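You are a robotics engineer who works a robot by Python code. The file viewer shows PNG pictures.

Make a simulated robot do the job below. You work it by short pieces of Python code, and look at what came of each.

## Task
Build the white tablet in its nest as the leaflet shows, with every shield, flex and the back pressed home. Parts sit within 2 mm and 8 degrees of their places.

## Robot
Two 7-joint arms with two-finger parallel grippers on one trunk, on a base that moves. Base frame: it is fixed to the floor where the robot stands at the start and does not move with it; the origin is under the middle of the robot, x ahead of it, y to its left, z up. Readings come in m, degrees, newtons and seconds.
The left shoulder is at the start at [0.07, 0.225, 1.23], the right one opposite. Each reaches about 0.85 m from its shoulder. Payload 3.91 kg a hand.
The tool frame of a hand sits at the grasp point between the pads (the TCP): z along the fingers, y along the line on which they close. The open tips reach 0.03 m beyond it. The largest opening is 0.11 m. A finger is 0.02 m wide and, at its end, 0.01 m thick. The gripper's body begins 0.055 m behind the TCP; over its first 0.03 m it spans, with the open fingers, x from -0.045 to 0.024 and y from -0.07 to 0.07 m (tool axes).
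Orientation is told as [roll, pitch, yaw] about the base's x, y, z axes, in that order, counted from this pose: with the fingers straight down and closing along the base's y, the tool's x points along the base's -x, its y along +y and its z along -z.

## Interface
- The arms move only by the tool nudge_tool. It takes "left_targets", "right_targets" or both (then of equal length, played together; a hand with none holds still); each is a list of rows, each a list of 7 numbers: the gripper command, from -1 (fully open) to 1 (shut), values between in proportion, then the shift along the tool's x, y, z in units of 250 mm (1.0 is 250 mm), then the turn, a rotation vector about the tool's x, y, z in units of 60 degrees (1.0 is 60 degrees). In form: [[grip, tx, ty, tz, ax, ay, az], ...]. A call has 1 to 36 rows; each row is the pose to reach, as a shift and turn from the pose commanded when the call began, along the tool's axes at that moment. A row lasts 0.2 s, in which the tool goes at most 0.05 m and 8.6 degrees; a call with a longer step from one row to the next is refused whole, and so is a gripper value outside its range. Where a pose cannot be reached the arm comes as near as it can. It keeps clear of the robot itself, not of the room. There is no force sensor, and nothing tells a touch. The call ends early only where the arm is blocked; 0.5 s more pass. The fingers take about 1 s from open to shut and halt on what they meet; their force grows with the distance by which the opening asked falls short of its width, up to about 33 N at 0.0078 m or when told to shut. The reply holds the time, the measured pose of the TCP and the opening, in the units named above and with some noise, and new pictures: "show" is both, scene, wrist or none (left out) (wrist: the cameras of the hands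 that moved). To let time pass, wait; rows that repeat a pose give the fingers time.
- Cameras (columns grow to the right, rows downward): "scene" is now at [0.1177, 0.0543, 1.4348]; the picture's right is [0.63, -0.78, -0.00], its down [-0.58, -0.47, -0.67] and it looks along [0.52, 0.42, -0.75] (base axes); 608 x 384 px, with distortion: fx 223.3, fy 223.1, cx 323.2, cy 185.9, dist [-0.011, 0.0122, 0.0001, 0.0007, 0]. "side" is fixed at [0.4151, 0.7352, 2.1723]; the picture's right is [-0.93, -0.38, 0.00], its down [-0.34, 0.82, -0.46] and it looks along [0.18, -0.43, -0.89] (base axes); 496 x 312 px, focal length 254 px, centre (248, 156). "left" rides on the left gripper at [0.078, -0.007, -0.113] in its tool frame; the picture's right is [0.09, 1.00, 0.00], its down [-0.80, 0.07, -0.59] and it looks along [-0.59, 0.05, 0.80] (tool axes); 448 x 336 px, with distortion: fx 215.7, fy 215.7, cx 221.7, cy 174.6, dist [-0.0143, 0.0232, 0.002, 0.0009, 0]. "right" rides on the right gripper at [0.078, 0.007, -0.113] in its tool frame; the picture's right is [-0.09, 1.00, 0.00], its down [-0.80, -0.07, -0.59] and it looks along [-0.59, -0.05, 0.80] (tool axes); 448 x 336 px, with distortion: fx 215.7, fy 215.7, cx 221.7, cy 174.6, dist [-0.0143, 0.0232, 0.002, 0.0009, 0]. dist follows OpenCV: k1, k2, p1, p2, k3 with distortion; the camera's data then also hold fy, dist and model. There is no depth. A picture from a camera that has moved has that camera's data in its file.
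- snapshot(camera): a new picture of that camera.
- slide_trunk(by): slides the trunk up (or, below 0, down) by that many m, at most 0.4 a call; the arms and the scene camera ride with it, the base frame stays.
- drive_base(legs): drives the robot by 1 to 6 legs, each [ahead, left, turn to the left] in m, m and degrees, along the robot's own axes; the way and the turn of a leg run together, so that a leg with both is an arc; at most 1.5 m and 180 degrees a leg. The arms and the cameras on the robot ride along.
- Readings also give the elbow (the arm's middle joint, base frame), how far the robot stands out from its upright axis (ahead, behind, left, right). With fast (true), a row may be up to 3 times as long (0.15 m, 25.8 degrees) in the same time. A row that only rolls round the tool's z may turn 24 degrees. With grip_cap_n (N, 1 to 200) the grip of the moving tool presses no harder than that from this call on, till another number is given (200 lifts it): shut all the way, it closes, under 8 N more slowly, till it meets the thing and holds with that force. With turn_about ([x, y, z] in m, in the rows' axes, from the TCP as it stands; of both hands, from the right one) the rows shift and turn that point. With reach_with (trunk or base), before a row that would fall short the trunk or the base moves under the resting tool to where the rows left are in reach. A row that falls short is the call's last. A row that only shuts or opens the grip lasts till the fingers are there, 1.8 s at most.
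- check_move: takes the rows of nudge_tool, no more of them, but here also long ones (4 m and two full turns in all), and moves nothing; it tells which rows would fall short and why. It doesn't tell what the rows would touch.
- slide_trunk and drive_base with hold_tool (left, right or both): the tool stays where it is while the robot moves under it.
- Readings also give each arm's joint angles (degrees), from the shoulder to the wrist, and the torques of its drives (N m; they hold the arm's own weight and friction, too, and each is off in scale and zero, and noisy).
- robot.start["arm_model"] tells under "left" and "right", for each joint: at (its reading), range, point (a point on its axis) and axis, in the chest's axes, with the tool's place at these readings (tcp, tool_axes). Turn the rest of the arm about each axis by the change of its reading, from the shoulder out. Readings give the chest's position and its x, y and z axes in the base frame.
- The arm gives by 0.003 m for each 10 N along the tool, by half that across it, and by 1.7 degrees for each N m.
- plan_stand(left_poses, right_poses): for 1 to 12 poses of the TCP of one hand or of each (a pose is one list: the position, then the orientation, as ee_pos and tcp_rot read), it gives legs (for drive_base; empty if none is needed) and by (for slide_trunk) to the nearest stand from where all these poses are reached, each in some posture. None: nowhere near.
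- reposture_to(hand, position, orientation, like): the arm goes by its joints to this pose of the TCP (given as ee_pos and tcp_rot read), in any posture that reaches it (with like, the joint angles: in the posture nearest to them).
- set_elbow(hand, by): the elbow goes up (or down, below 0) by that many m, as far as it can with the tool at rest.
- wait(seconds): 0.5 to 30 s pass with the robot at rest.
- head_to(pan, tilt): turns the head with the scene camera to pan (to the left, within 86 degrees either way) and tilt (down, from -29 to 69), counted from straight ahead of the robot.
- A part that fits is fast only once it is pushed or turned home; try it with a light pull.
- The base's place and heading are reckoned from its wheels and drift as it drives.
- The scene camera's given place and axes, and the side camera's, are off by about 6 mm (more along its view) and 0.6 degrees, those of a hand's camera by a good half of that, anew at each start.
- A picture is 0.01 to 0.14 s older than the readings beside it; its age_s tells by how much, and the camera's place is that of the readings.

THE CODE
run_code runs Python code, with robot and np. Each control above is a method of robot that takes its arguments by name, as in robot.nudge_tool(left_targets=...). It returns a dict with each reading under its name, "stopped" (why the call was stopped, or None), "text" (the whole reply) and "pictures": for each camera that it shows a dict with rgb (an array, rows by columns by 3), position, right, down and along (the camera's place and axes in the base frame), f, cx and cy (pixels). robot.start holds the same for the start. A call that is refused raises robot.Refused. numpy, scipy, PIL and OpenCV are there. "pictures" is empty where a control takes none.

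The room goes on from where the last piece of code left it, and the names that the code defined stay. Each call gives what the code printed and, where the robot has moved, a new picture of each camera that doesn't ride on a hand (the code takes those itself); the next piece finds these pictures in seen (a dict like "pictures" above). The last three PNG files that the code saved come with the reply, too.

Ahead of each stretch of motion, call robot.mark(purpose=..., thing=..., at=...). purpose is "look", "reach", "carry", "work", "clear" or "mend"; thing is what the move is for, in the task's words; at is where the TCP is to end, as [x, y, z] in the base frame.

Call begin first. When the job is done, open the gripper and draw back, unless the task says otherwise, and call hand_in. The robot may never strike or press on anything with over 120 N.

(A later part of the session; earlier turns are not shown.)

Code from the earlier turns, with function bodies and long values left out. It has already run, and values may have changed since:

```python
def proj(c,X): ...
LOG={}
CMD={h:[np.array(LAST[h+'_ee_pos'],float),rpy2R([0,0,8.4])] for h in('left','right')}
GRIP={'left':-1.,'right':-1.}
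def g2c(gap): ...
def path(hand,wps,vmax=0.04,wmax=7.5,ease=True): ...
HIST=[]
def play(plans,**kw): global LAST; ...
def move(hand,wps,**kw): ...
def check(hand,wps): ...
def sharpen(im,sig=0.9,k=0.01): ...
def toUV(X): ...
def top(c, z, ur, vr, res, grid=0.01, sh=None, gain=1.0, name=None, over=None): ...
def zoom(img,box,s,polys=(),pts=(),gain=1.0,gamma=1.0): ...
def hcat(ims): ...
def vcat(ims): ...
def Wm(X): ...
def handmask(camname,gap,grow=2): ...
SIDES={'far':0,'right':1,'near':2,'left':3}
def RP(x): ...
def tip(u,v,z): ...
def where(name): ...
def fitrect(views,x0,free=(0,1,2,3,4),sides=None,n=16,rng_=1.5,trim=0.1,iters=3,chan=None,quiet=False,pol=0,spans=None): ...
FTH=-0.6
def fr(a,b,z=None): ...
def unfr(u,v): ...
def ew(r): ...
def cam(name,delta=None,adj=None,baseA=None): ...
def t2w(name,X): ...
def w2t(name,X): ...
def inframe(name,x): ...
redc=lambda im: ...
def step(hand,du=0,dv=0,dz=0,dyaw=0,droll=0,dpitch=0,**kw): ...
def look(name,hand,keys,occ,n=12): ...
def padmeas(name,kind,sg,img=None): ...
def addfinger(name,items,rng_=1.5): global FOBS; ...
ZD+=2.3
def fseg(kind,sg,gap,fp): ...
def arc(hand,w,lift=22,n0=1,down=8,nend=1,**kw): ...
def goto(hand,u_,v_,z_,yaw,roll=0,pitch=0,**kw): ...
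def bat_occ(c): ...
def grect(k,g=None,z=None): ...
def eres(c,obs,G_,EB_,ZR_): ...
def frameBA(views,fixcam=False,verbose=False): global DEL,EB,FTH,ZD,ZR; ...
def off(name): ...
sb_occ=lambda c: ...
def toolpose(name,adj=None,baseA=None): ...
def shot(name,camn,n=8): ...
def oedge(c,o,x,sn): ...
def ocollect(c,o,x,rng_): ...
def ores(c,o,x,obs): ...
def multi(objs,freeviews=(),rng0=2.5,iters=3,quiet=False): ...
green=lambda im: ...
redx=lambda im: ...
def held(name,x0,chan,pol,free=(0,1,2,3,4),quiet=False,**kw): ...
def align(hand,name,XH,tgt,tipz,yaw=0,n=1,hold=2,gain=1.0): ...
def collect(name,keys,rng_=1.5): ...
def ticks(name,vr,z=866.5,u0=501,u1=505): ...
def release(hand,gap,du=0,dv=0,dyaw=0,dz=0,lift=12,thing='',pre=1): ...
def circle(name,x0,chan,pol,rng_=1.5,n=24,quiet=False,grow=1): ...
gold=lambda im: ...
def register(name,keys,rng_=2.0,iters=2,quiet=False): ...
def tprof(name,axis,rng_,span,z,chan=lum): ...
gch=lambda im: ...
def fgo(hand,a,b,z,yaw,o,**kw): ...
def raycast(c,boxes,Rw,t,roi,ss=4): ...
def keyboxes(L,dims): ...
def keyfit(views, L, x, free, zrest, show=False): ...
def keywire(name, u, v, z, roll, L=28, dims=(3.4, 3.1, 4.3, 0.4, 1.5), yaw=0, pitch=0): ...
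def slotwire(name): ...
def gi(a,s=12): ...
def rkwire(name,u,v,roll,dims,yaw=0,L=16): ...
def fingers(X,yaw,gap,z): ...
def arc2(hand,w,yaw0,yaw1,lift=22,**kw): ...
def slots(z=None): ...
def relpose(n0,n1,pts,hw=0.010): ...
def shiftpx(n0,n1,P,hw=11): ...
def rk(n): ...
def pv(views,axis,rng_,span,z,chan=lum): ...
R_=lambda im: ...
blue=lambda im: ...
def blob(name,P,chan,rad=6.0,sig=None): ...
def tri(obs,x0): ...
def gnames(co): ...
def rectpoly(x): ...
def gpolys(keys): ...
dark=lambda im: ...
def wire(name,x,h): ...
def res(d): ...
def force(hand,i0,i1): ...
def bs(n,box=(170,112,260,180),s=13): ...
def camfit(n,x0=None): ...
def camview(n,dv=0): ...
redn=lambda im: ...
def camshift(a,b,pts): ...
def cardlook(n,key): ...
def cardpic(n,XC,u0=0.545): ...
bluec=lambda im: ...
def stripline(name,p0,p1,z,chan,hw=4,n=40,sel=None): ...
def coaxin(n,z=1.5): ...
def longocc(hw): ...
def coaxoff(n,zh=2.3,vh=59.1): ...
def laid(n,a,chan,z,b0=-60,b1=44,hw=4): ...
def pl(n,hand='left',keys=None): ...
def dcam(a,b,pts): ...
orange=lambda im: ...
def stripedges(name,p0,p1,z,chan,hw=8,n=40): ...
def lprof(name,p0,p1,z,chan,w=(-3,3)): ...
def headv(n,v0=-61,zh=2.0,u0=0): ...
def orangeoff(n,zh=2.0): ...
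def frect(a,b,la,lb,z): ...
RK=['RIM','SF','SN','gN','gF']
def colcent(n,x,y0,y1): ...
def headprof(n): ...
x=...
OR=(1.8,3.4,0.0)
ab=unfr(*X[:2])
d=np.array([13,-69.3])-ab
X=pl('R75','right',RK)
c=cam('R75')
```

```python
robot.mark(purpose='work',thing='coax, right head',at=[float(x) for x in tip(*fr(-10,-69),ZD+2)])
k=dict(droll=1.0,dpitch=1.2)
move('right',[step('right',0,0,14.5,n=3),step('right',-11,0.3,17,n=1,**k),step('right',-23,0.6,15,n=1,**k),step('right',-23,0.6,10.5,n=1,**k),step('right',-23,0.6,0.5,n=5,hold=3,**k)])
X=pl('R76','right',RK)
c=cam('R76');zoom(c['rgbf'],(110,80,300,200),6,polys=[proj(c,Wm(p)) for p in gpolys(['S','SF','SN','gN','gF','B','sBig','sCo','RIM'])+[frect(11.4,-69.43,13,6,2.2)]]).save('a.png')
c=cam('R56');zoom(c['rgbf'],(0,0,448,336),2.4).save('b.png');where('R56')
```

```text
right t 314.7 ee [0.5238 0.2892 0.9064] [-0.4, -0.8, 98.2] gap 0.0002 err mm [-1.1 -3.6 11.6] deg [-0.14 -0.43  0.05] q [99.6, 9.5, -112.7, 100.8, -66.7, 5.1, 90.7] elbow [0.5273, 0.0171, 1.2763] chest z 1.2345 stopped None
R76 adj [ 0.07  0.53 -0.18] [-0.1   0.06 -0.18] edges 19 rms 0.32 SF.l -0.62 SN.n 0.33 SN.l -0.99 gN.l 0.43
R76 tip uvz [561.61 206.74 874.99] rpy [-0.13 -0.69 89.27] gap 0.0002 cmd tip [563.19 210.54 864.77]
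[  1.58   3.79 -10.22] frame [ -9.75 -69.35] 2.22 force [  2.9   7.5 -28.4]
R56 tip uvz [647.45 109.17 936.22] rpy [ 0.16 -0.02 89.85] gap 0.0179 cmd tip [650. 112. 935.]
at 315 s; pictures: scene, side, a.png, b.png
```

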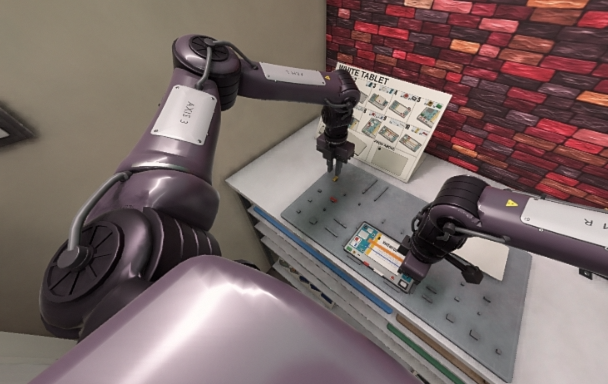

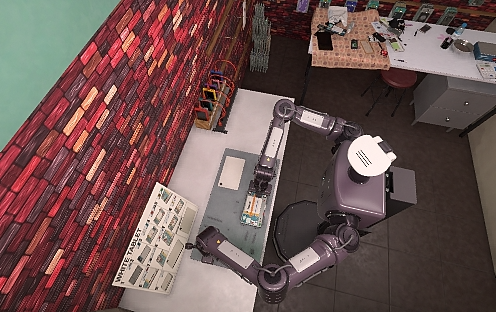

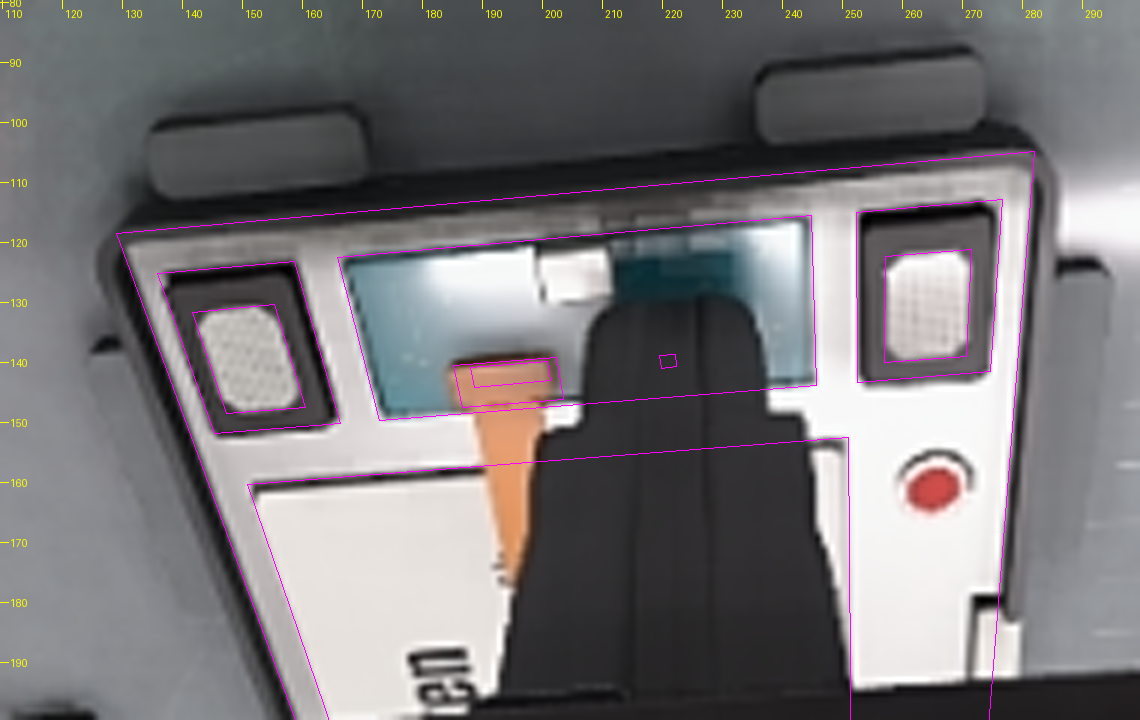

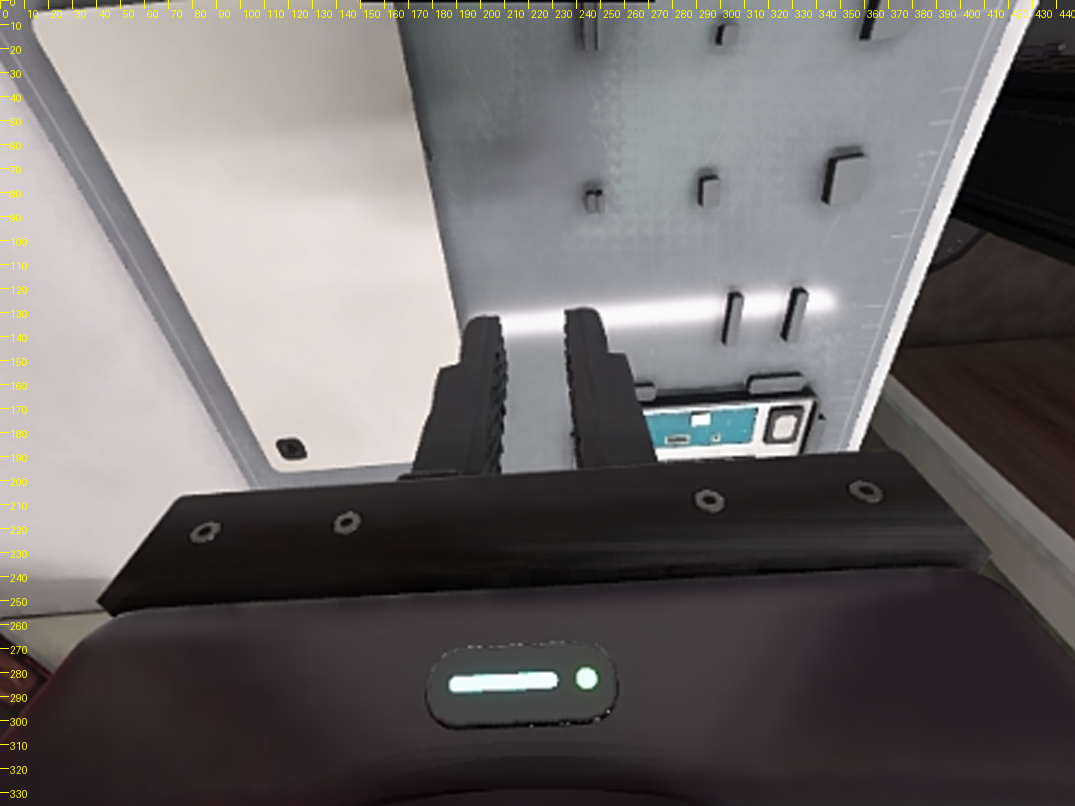

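```python
cands=[]
for n,p in LOG.items():
    if p.get('cam') not in('left','right'): continue
    try: c=cam(n)
    except Exception as e: continue
    P=RP([738.5,109,0,112,190,876]);q=proj(c,Wm(P[:4]));d=(Wm(P[:4])-c['position'])@c['along']
    m=handmask(c['cam'],c['gap'],2);vis=0;tot=0;sv=[]
    for i in range(4):
        pts=np.linspace(P[i],P[i+1],20);qq=proj(c,Wm(pts));dd=(Wm(pts)-c['position'])@c['along'];ok=(dd>0.03)&(qq[:,0]>2)&(qq[:,0]<445)&(qq[:,1]>3)&(qq[:,1]<333)
        ok[ok]&=m[qq[ok,1].astype(int),qq[ok,0].astype(int)]==0;sv.append(int(ok.sum()))
    if sum(sv)>=25: cands.append((n,sv,(toUV(c['position'])*1e3).round().tolist()))
for x in cands: print(x)
top(cam('R56'),0.876,(0.66,0.82),(-0.005,0.225),0.00022,name='a.png')
```

```text
('B_left', [12, 0, 9, 15], [424.0, 572.0, 1297.0])
('B_right', [0, 9, 16, 17], [384.0, 247.0, 1324.0])
('L23', [7, 0, 7, 19], [608.0, 277.0, 1023.0])
('L24', [7, 0, 7, 18], [609.0, 277.0, 1020.0])
('L25', [8, 0, 6, 20], [607.0, 277.0, 1031.0])
('R36', [0, 19, 10, 0], [627.0, 107.0, 1030.0])
('R37', [0, 18, 10, 0], [628.0, 107.0, 1021.0])
('R38', [0, 18, 10, 0], [629.0, 108.0, 1021.0])
('R56', [19, 0, 11, 10], [642.0, 33.0, 1081.0])
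at 315 s; pictures: a.png
```

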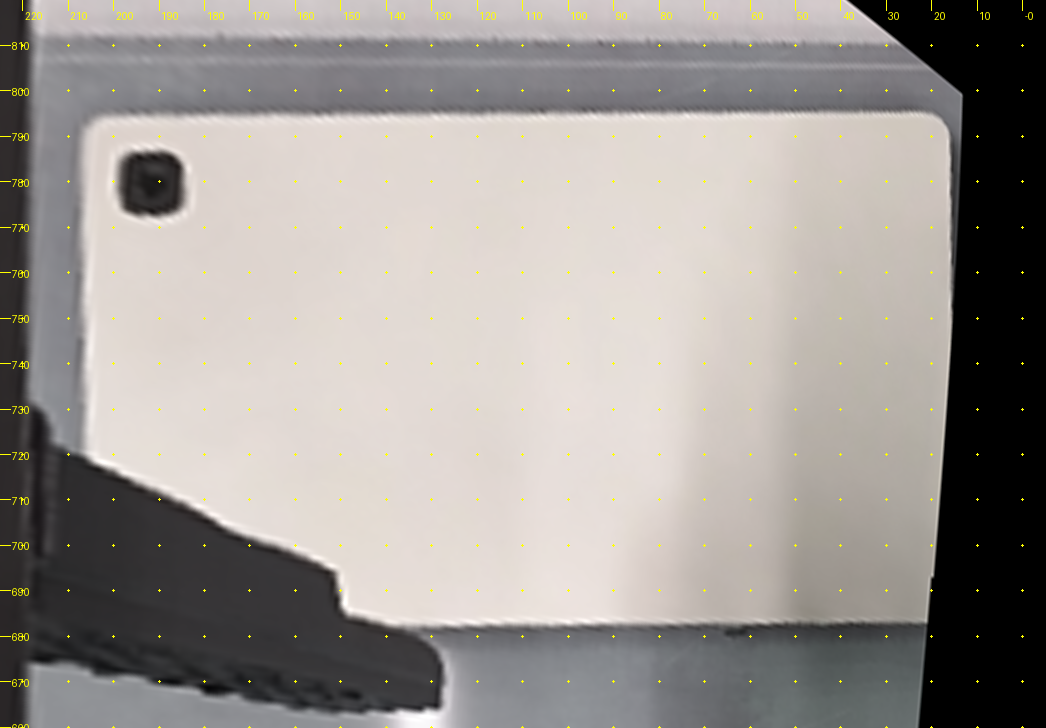

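```python
where('L93')
ims=[top(cam(n),0.876,(0.698,0.735),(0.522,0.560),0.00008,grid=0.005) for n in('L93',)]
for n in('L80','L81','L82'):
    where(n)
ims+=[top(cam(n),0.876,(0.620,0.657),(0.472,0.510),0.00008,grid=0.005) for n in('L80','L81')]
hcat(ims).save('a.png')
c=cam('L93');zoom(c['rgbf'],(200,100,250,150),16,gamma=.8).save('b.png')
print(robot.start.keys())
```

```text
L93 tip uvz [714.71 545.38 904.65] rpy [   0.08   -0.08 -178.05] gap 0.0196 cmd tip [714. 545. 905.]
L80 tip uvz [677.89 444.87 884.12] rpy [ -0.41  -0.21 -93.7 ] gap 0.0146 cmd tip [678.2 444.8 883.5]
L81 tip uvz [679.18 444.99 873.19] rpy [  0.     0.18 -94.18] gap 0.0146 cmd tip [678.6 444.2 873.9]
L82 tip uvz [679.19 444.18 873.14] rpy [ -0.14   0.04 -94.23] gap 0.0017 cmd tip [678.6 444.2 873.1]
dict_keys(['stopped', 'text', 'clock', 'left_ee_pos', 'left_tcp_rot', 'left_finger_gap', 'left_joint angles', 'left_joint torques', 'left_elbow', 'right_ee_pos', 'right_tcp_rot', 'right_finger_gap', 'right_joint angles', 'right_joint torques', 'right_elbow', 'trunk travel left (down, up)', 'robot x, y, heading', 'stands out', 'chest position', 'chest axes', 'head pan, tilt', 'pictures', 'arm_model'])
at 315 s; pictures: a.png, b.png
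```

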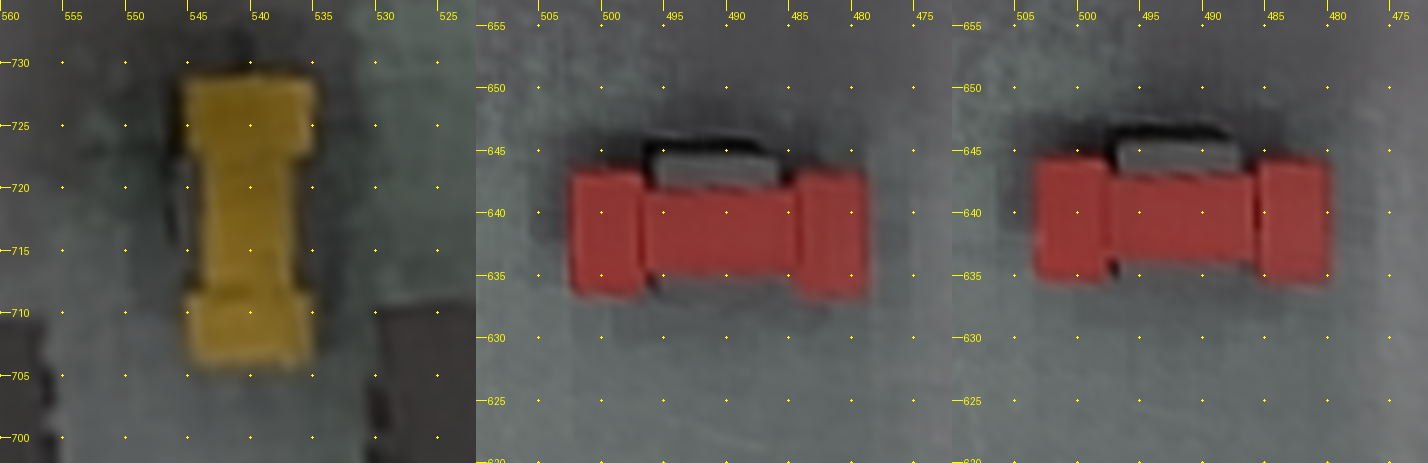

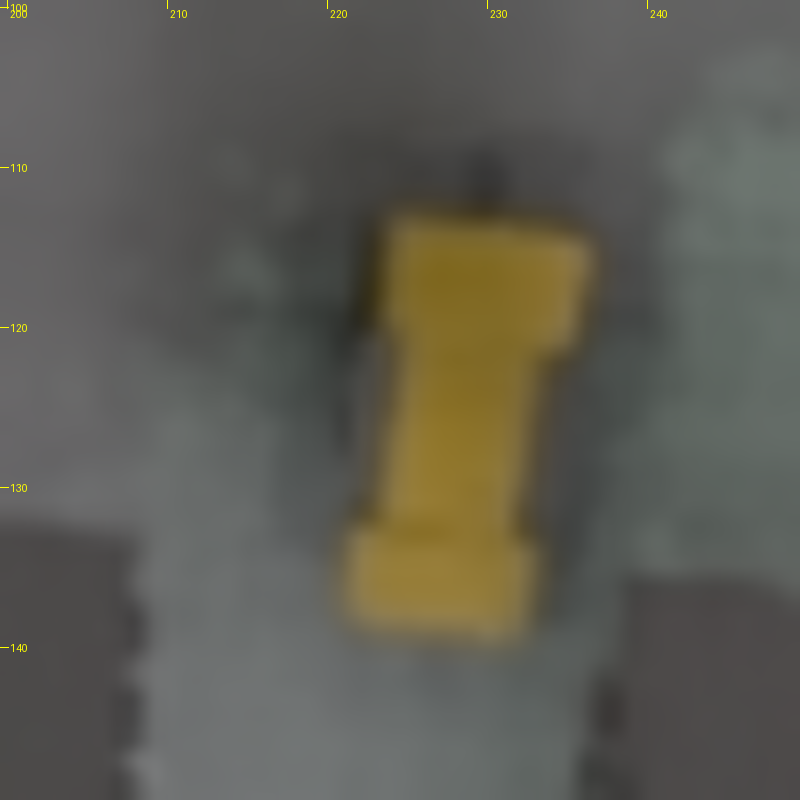

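```python
wr=[step('right',0,0,16,n=2),step('right',5,-8,32,n=1),goto('right',735,0,912,90,g=g2c(0.04),v=0.04),goto('right',740.5,-3,900,90.4,n=1,hold=1)]
wl=[goto('left',732.4,540.5,881.5,-179.5,g=g2c(0.0165),n=4,hold=2)]
check('right',wr);check('left',wl)
robot.mark(purpose='reach',thing='yellow flex (right hand draws back to the back cover)',at=[float(x) for x in tip(732.7,540.8,875)])
pl_=path('left',wl);pr_=path('right',wr);pl_=[(CMD['left'][0],CMD['left'][1],GRIP['left'])]*(len(pr_)-len(pl_))+pl_
play({'left':pl_,'right':pr_})
shot('L94','left',16);shot('R77','right',16);where('L94');where('R77')
hcat([zoom(cam('L94')['rgbf'],(180,110,270,200),7),top(cam('L94'),0.876,(0.698,0.748),(0.522,0.560),0.00008,grid=0.005)]).save('a.png')
zoom(cam('R77')['rgbf'],(60,60,380,210),4).save('b.png')
```

```text
12 every row is in reach
6 every row is in reach
left t 321.0 ee [0.6427 0.6455 0.912 ] [0.0, -0.1, -170.8] gap 0.0164 err mm [0.5 0.4 0.5] deg [-0.02  0.1  -0.  ] q [103.9, 41.0, -127.6, 71.3, -65.9, 18.5, -58.1] elbow [0.3665, 0.6684, 1.2777] chest z 1.2329 stopped None
right t 321.0 ee [0.7325 0.105  0.9304] [0.2, 0.3, 99.0] gap 0.0398 err mm [ 0.1 -4.   0.4] deg [-0.33  0.15 -0.1 ] q [105.1, 25.3, -125.2, 73.7, -66.0, 20.6, 47.9] elbow [0.5104, -0.0674, 1.2961] chest z 1.2329 stopped None
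L94 tip uvz [732.79 540.98 881.4 ] rpy [  -0.06   -0.13 -179.45] gap 0.0164 cmd tip [732.4 540.5 881.5]
R77 tip uvz [739.5   -7.64 900.86] rpy [ 0.26  0.32 90.27] gap 0.0398 cmd tip [740.5  -3.  900. ]
at 321 s; pictures: scene, side, a.png, b.png
```

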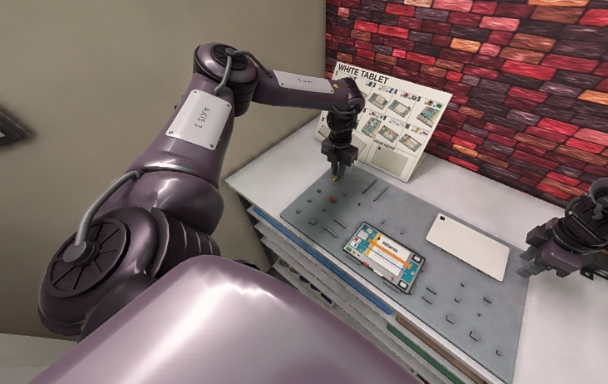

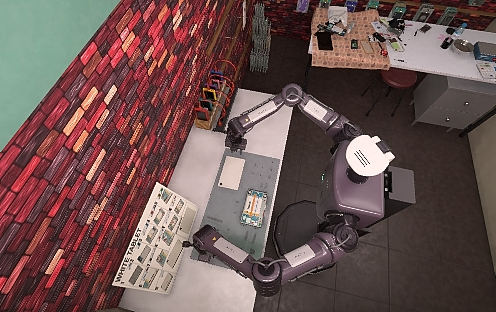

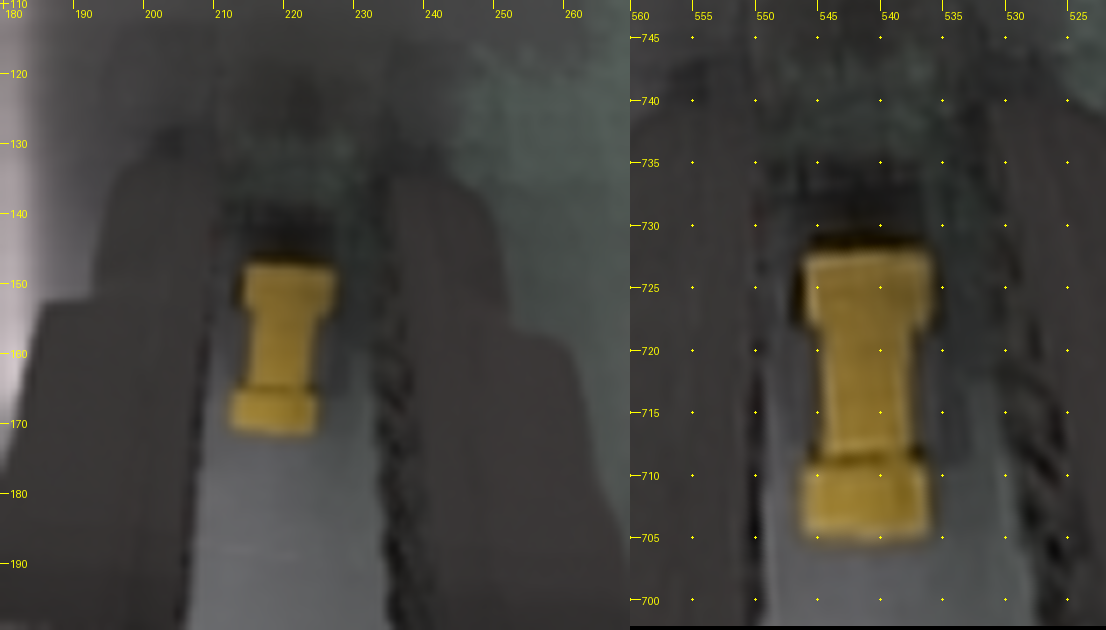

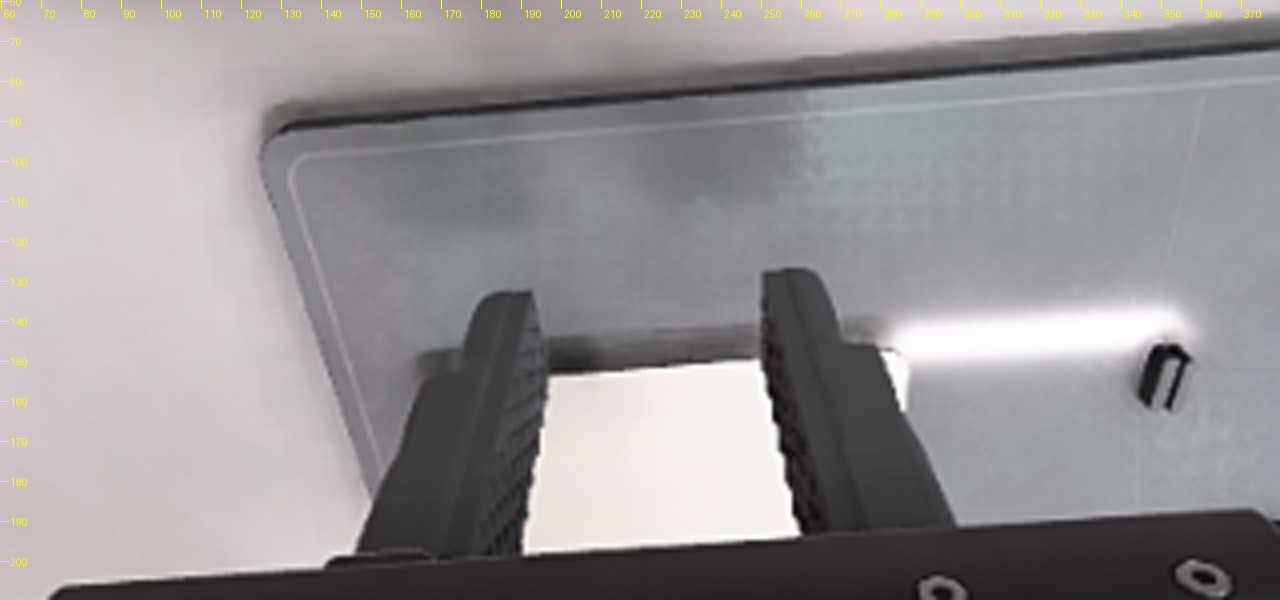

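```python
iF=len(HIST)-1
move('left',[step('left',-0.5,0.1,-6.6,-0.6,n=2,hold=2)])
shot('L95','left',16);where('L95');print(force('left',-4 if HIST[-4][0]=='left' else -3,-1))
def Ttop(n,z,ur,vr,res=0.00008,gain=1.4): return top(cam('T:'+n),z/1e3,(ur[0]/1e3,ur[1]/1e3),(vr[0]/1e3,vr[1]/1e3),res,grid=0.005,gain=gain)
hcat([zoom(cam('L95')['rgbf'],(180,110,270,200),7,gamma=.8),Ttop('L95',1.0,(-35,15),(-19,19))]).save('a.png')
```

```text
left t 322.0 ee [0.6422 0.6447 0.9042] [-0.2, -0.2, -171.2] gap 0.0164 err mm [ 0.5 -0.4 -0.7] deg [0.17 0.23 0.2 ] q [103.1, 40.9, -127.7, 71.0, -65.2, 18.3, -58.5] elbow [0.366, 0.6663, 1.2753] chest z 1.2329 stopped None
L95 tip uvz [732.44 539.82 874.81] rpy [  -0.06   -0.17 -179.9 ] gap 0.0164 cmd tip [731.9 540.6 874.9]
[-1.1 -0.4  0.9]
at 322 s; pictures: scene, side, a.png
```

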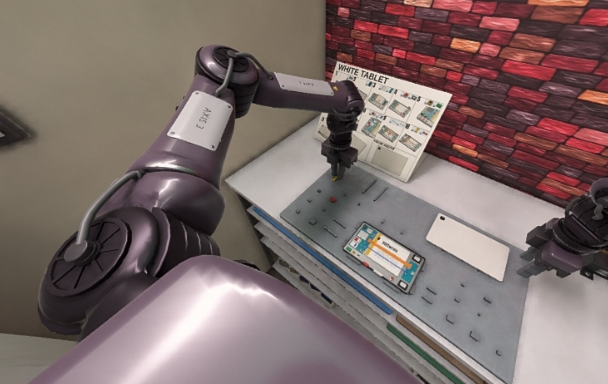

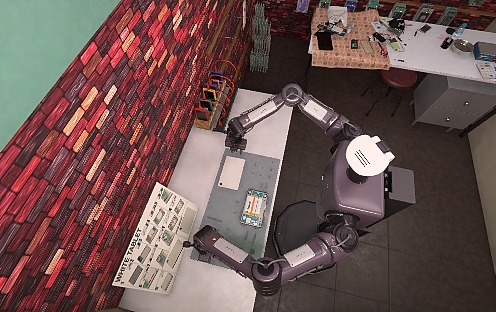

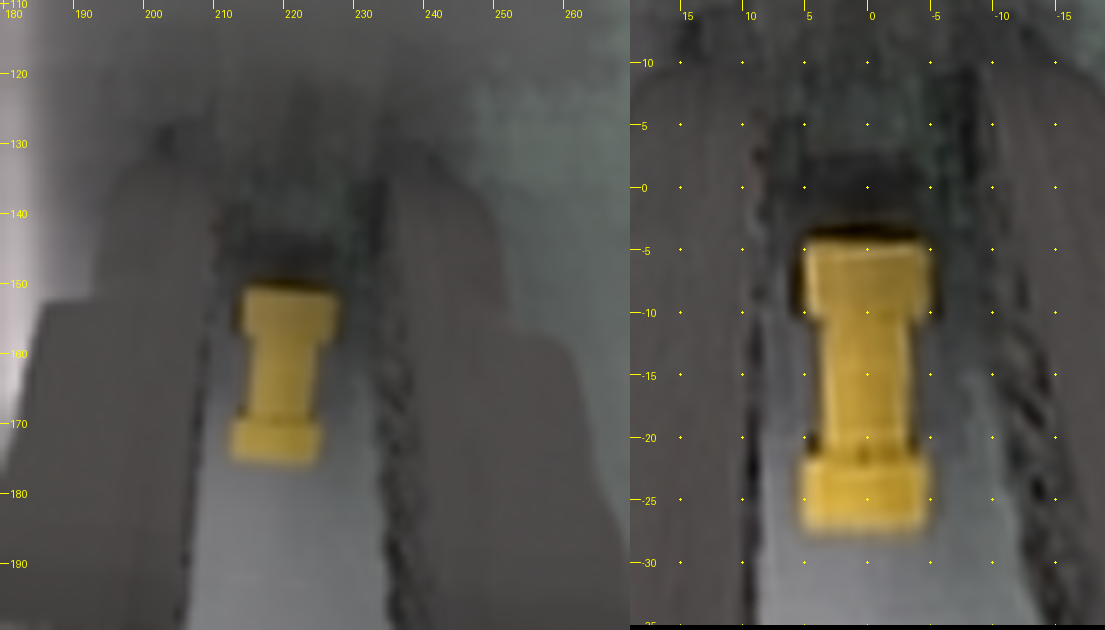

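```python
move('left',[step('left',0,0,0,g=g2c(0.0078),gnow=True,hold=4)],grip_cap_n=8)
shot('L96','left',16);where('L96')
hcat([zoom(cam('L96')['rgbf'],(180,110,270,200),7,gamma=.8),Ttop('L96',1.0,(-35,15),(-19,19))]).save('a.png')
```

```text
left t 324.7 ee [0.6423 0.6443 0.9037] [-0.3, -0.2, -171.2] gap 0.0067 err mm [ 0.6 -0.8 -1.2] deg [0.27 0.24 0.2 ] q [103.1, 40.9, -127.6, 71.2, -65.2, 18.1, -58.5] elbow [0.366, 0.6663, 1.2753] chest z 1.2328 stopped None
L96 tip uvz [732.88 540.   874.04] rpy [  -0.22   -0.11 -179.93] gap 0.0067 cmd tip [731.9 540.6 874.9]
at 325 s; pictures: scene, side, a.png
```

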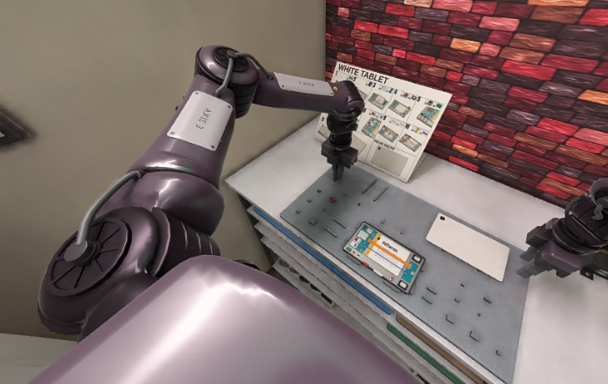

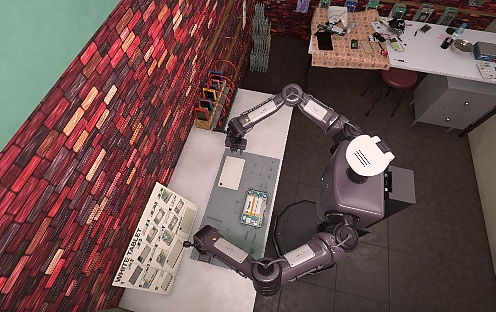

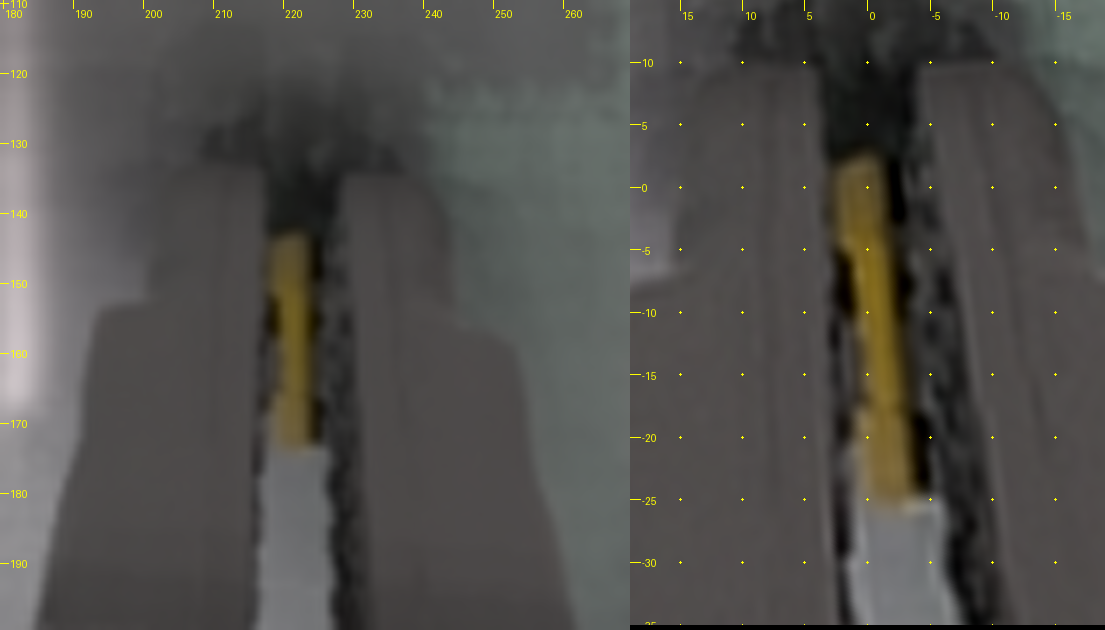

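```python
shot('L97','left',48);shot('S97','scene',40);shot('R78','right',32)
c=cam('L97');print(c['gap'])
a=sharpen(c['rgbf'],0.7,0.01)
hcat([zoom(cam('L95')['rgbf'],(205,130,240,185),15,gain=1.8,gamma=.8),zoom(c['rgbf'],(205,130,240,185),15,gain=1.8,gamma=.8),zoom(a,(205,130,240,185),15,gain=1.8,gamma=.8)]).save('a.png')
q=proj(LOG['S97'],Wm(np.array([[.725,.553,.875]])))[0];print(q)
x,y=q.round().astype(int)
hcat([zoom(LOG['S73']['rgbf'],(x-15,y-15,x+15,y+15),16,gain=1.3),zoom(LOG['S97']['rgbf'],(x-15,y-15,x+15,y+15),16,gain=1.3)]).save('b.png')
print(proj(cam('R78'),Wm(np.array([[.717,.541,.875]]))))
print([ (h[0],round(h[3],3),h[4][h[0]+'_finger_gap']) for h in HIST[-4:]])
```

```text
0.0067
[334.97381163 178.25599346]
[[250.81803163 345.83679611]]
[('left', 0.7, 0.0164), ('right', 0.273, 0.0398), ('left', 0.7, 0.0164), ('left', 0.858, 0.0067)]
at 330 s; pictures: a.png, b.png
```

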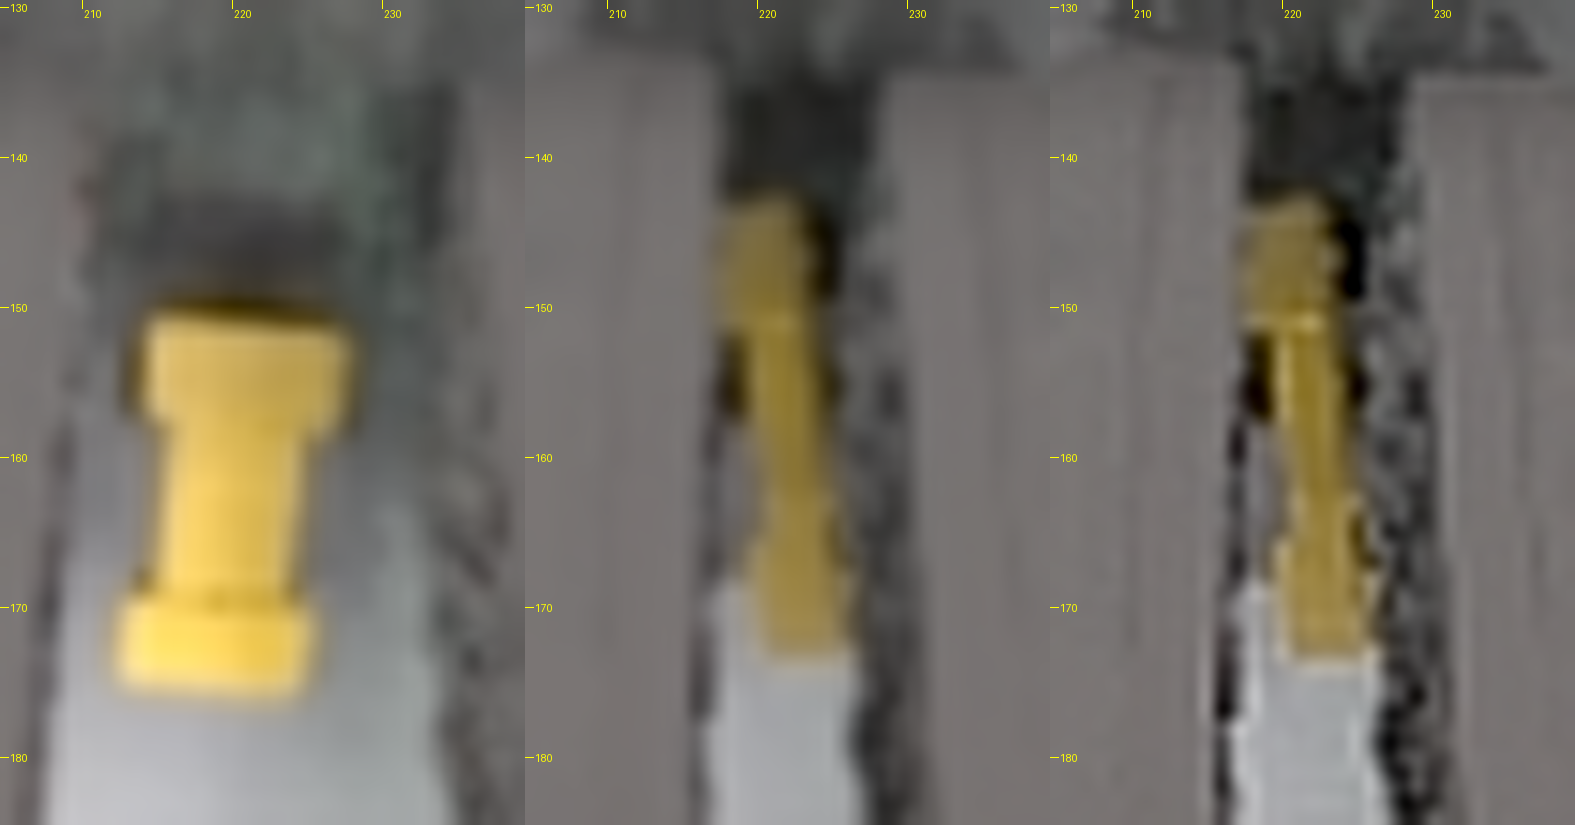

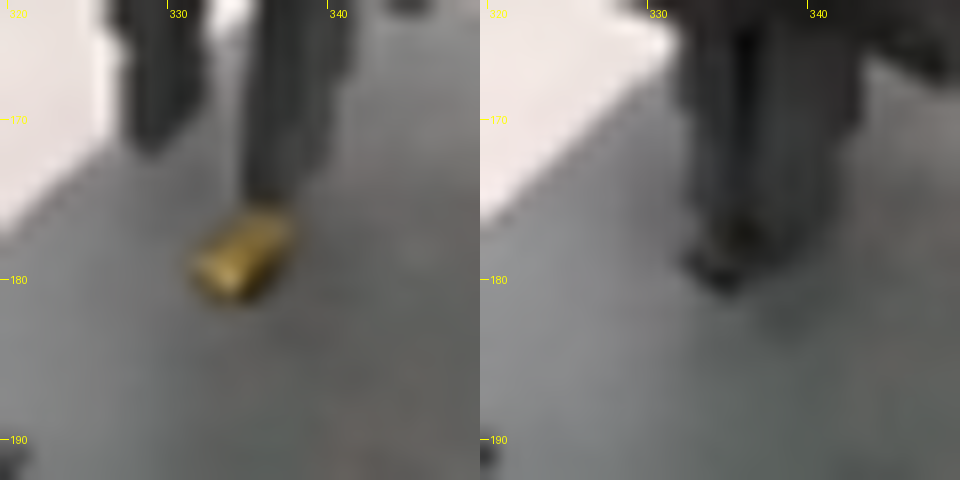

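```python
robot.mark(purpose='mend',thing='yellow flex, let it roll back face up',at=[float(x) for x in tip(732,536,875)])
move('left',[step('left',0,-1.7,0,g=g2c(0.0112),n=1,hold=1),step('left',0,-3.4,0,g=g2c(0.0147),n=1,hold=1),step('left',0,-4.0,0,g=g2c(0.0195),n=1,hold=3)])
shot('L98','left',24);where('L98')
hcat([zoom(cam('L98')['rgbf'],(190,110,260,190),9,gain=1.6,gamma=.8),Ttop('L98',-3.0,(-35,20),(-19,19))]).save('a.png')
```

```text
left t 332.1 ee [0.642  0.6401 0.9041] [-0.1, -0.3, -171.2] gap 0.0193 err mm [-0.3 -1.  -0.8] deg [0.05 0.31 0.2 ] q [103.0, 40.7, -127.4, 71.3, -65.4, 18.2, -58.2] elbow [0.3687, 0.6668, 1.2747] chest z 1.2329 stopped None
L98 tip uvz [731.28 536.36 874.6 ] rpy [  -0.09   -0.29 -179.92] gap 0.0193 cmd tip [731.9 536.6 874.9]
at 332 s; pictures: scene, side, a.png
```

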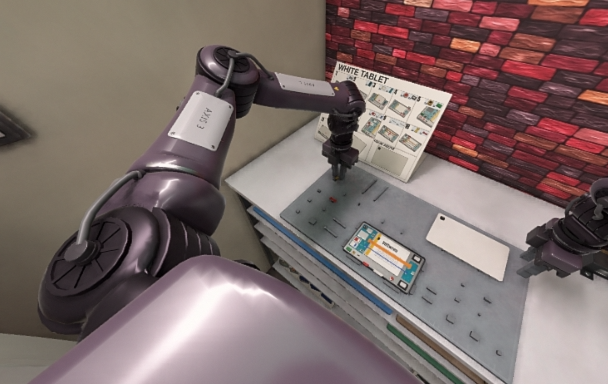

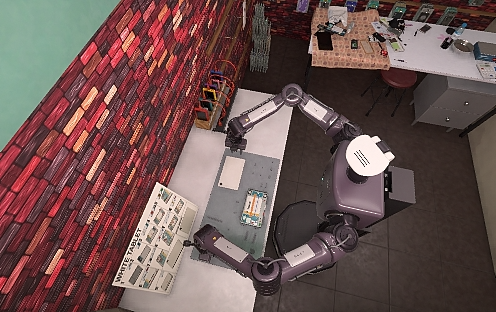

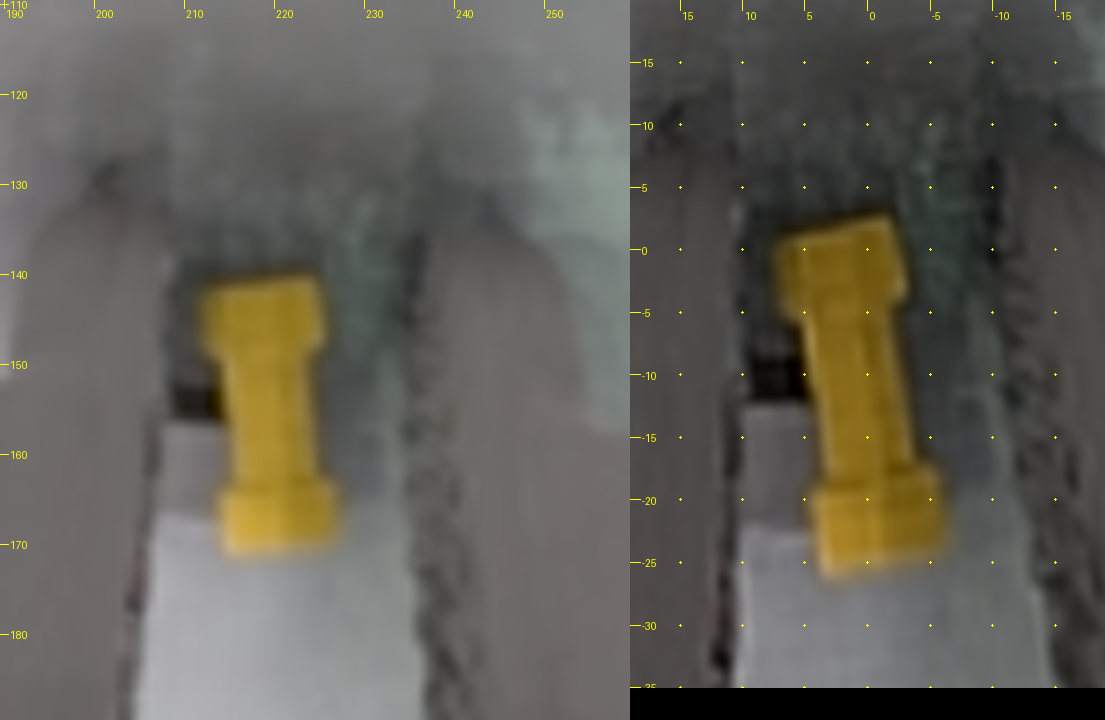

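```python
robot.mark(purpose='mend',thing='yellow flex',at=[float(x) for x in tip(733.5,539.5,868.6)])
move('left',[step('left',2.4,2.6,0,8,g=g2c(0.016),n=2),step('left',2.4,3.1,-6.0,10,n=2,hold=2)])
shot('L99','left',24);where('L99')
hcat([zoom(cam('L99')['rgbf'],(190,110,260,190),9,gain=1.6,gamma=.8),Ttop('L99',2.0,(-35,20),(-19,19))]).save('a.png')
```

```text
left t 333.6 ee [0.6444 0.6443 0.8987] [-0.1, -0.2, -161.7] gap 0.0166 err mm [ 0.2 -0.3 -0.2] deg [ 0.03  0.22 -0.3 ] q [101.0, 40.6, -125.4, 69.4, -66.1, 17.3, -50.1] elbow [0.3673, 0.6658, 1.2661] chest z 1.2329 stopped None
L99 tip uvz [734.82 539.18 868.96] rpy [  -0.11   -0.22 -170.35] gap 0.0166 cmd tip [734.3 539.7 868.9]
at 334 s; pictures: scene, side, a.png
```

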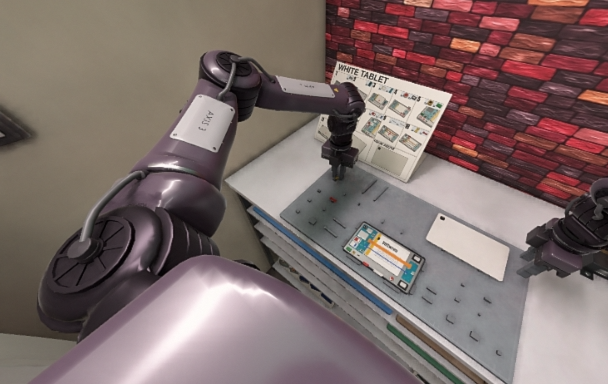

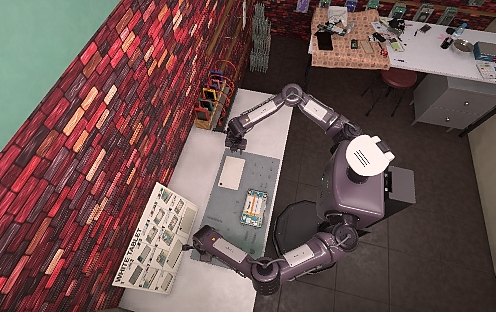

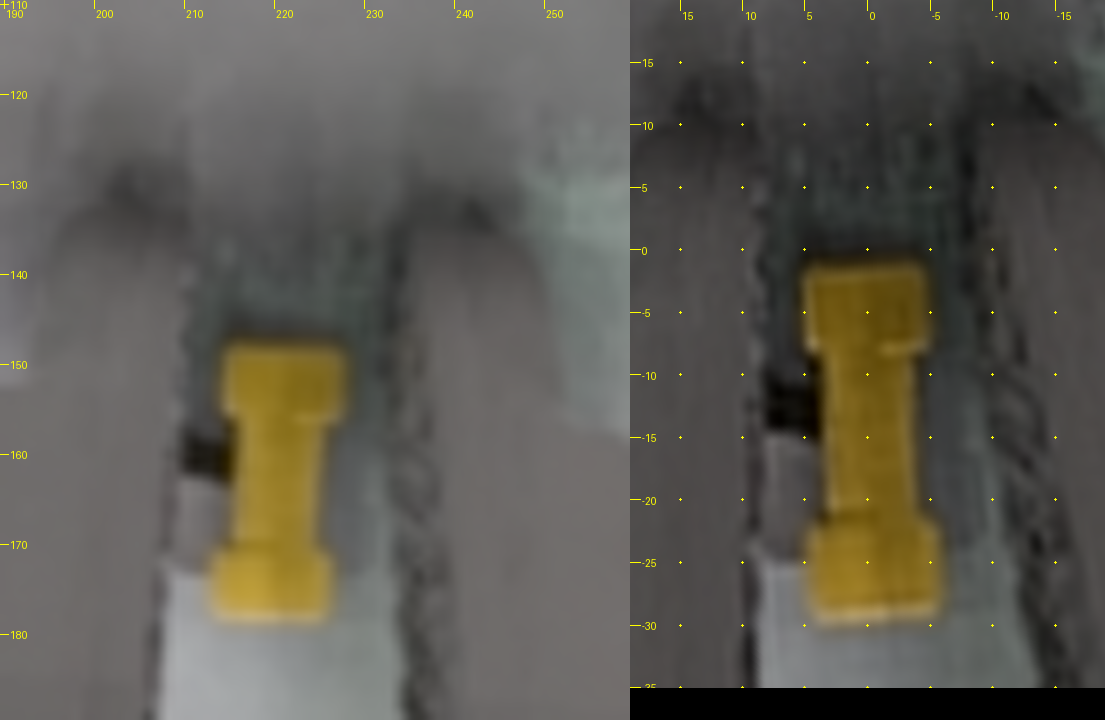

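```python
move('left',[step('left',0,0,-0.3,g=g2c(0.0083),gnow=True,hold=5)],grip_cap_n=4)
shot('L100','left',24);where('L100')
hcat([zoom(cam('L100')['rgbf'],(190,110,260,190),9,gain=1.6,gamma=.8),Ttop('L100',2.0,(-35,20),(-19,19))]).save('a.png')
```

```text
left t 335.4 ee [0.6445 0.6445 0.8987] [0.0, -0.3, -161.7] gap 0.0101 err mm [ 0.3 -0.1  0.1] deg [-0.09  0.28 -0.3 ] q [101.0, 40.6, -125.4, 69.2, -66.1, 17.5, -50.2] elbow [0.3673, 0.6658, 1.2661] chest z 1.2329 stopped None
L100 tip uvz [734.9  539.29 868.94] rpy [  -0.03   -0.33 -170.36] gap 0.0101 cmd tip [734.3 539.7 868.6]
at 335 s; pictures: scene, side, a.png
```

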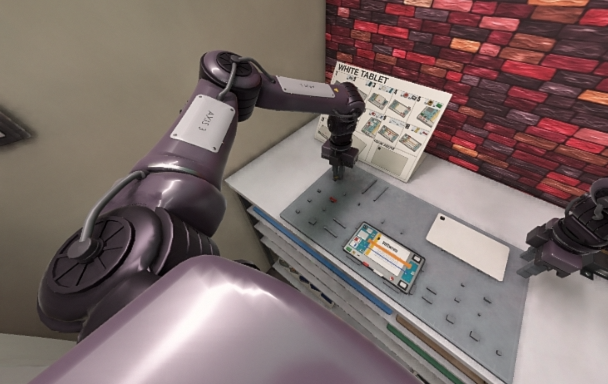

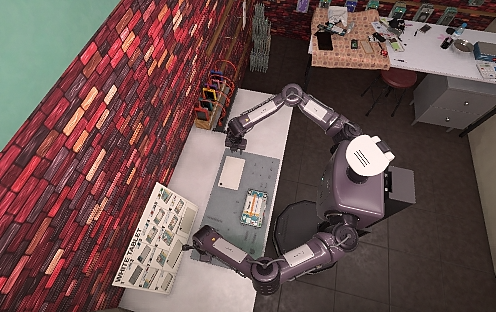

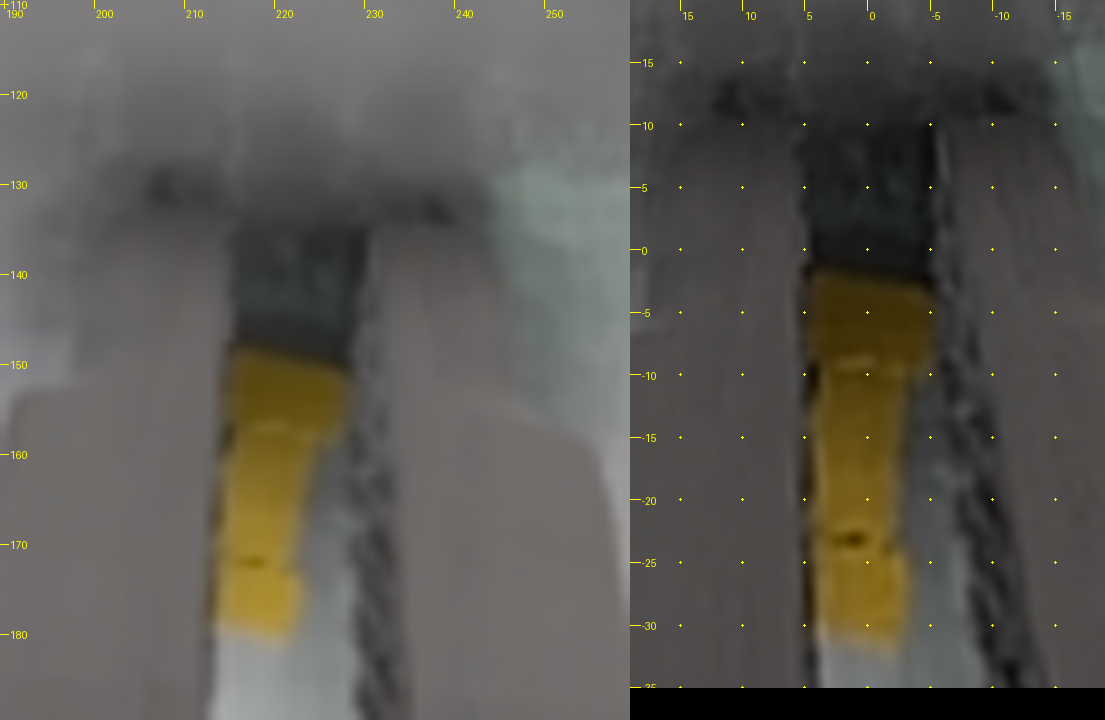

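```python
robot.mark(purpose='mend',thing='yellow flex, lay it flat on the mat',at=[float(x) for x in tip(751,539.5,868.6)])
move('left',[step('left',2,0,1.5,n=1),step('left',16,0,1.5,-2,n=3),step('left',17,0,-0.3,-2.5,n=1,hold=2)])
shot('L101','left',16);where('L101')
move('left',[step('left',0,0,0,g=g2c(0.0155),gnow=True,hold=4)])
shot('L102','left',24);where('L102')
hcat([Ttop('L101',2.0,(-35,20),(-19,19)),Ttop('L102',0.5,(-35,20),(-19,19))]).save('a.png')
```

```text
left t 337.5 ee [0.6603 0.648  0.8978] [-0.1, -0.2, -163.7] gap 0.0101 err mm [-0.7  0.9 -0.5] deg [0.04 0.22 0.2 ] q [99.9, 37.3, -126.1, 63.6, -65.8, 20.0, -53.8] elbow [0.3836, 0.6553, 1.2663] chest z 1.2328 stopped None
L101 tip uvz [751.54 540.69 868.49] rpy [  -0.09   -0.21 -172.42] gap 0.0101 cmd tip [751.3 539.7 868.3]
left t 339.0 ee [0.6603 0.6475 0.8978] [0.0, -0.3, -163.7] gap 0.0151 err mm [-0.7  0.4 -0.5] deg [-0.08  0.29  0.2 ] q [99.8, 37.2, -126.1, 63.6, -65.8, 20.0, -53.8] elbow [0.3836, 0.6553, 1.2663] chest z 1.2329 stopped None
L102 tip uvz [751.46 540.06 868.49] rpy [  -0.03   -0.29 -172.42] gap 0.0151 cmd tip [751.3 539.7 868.3]
at 339 s; pictures: scene, side, a.png
```

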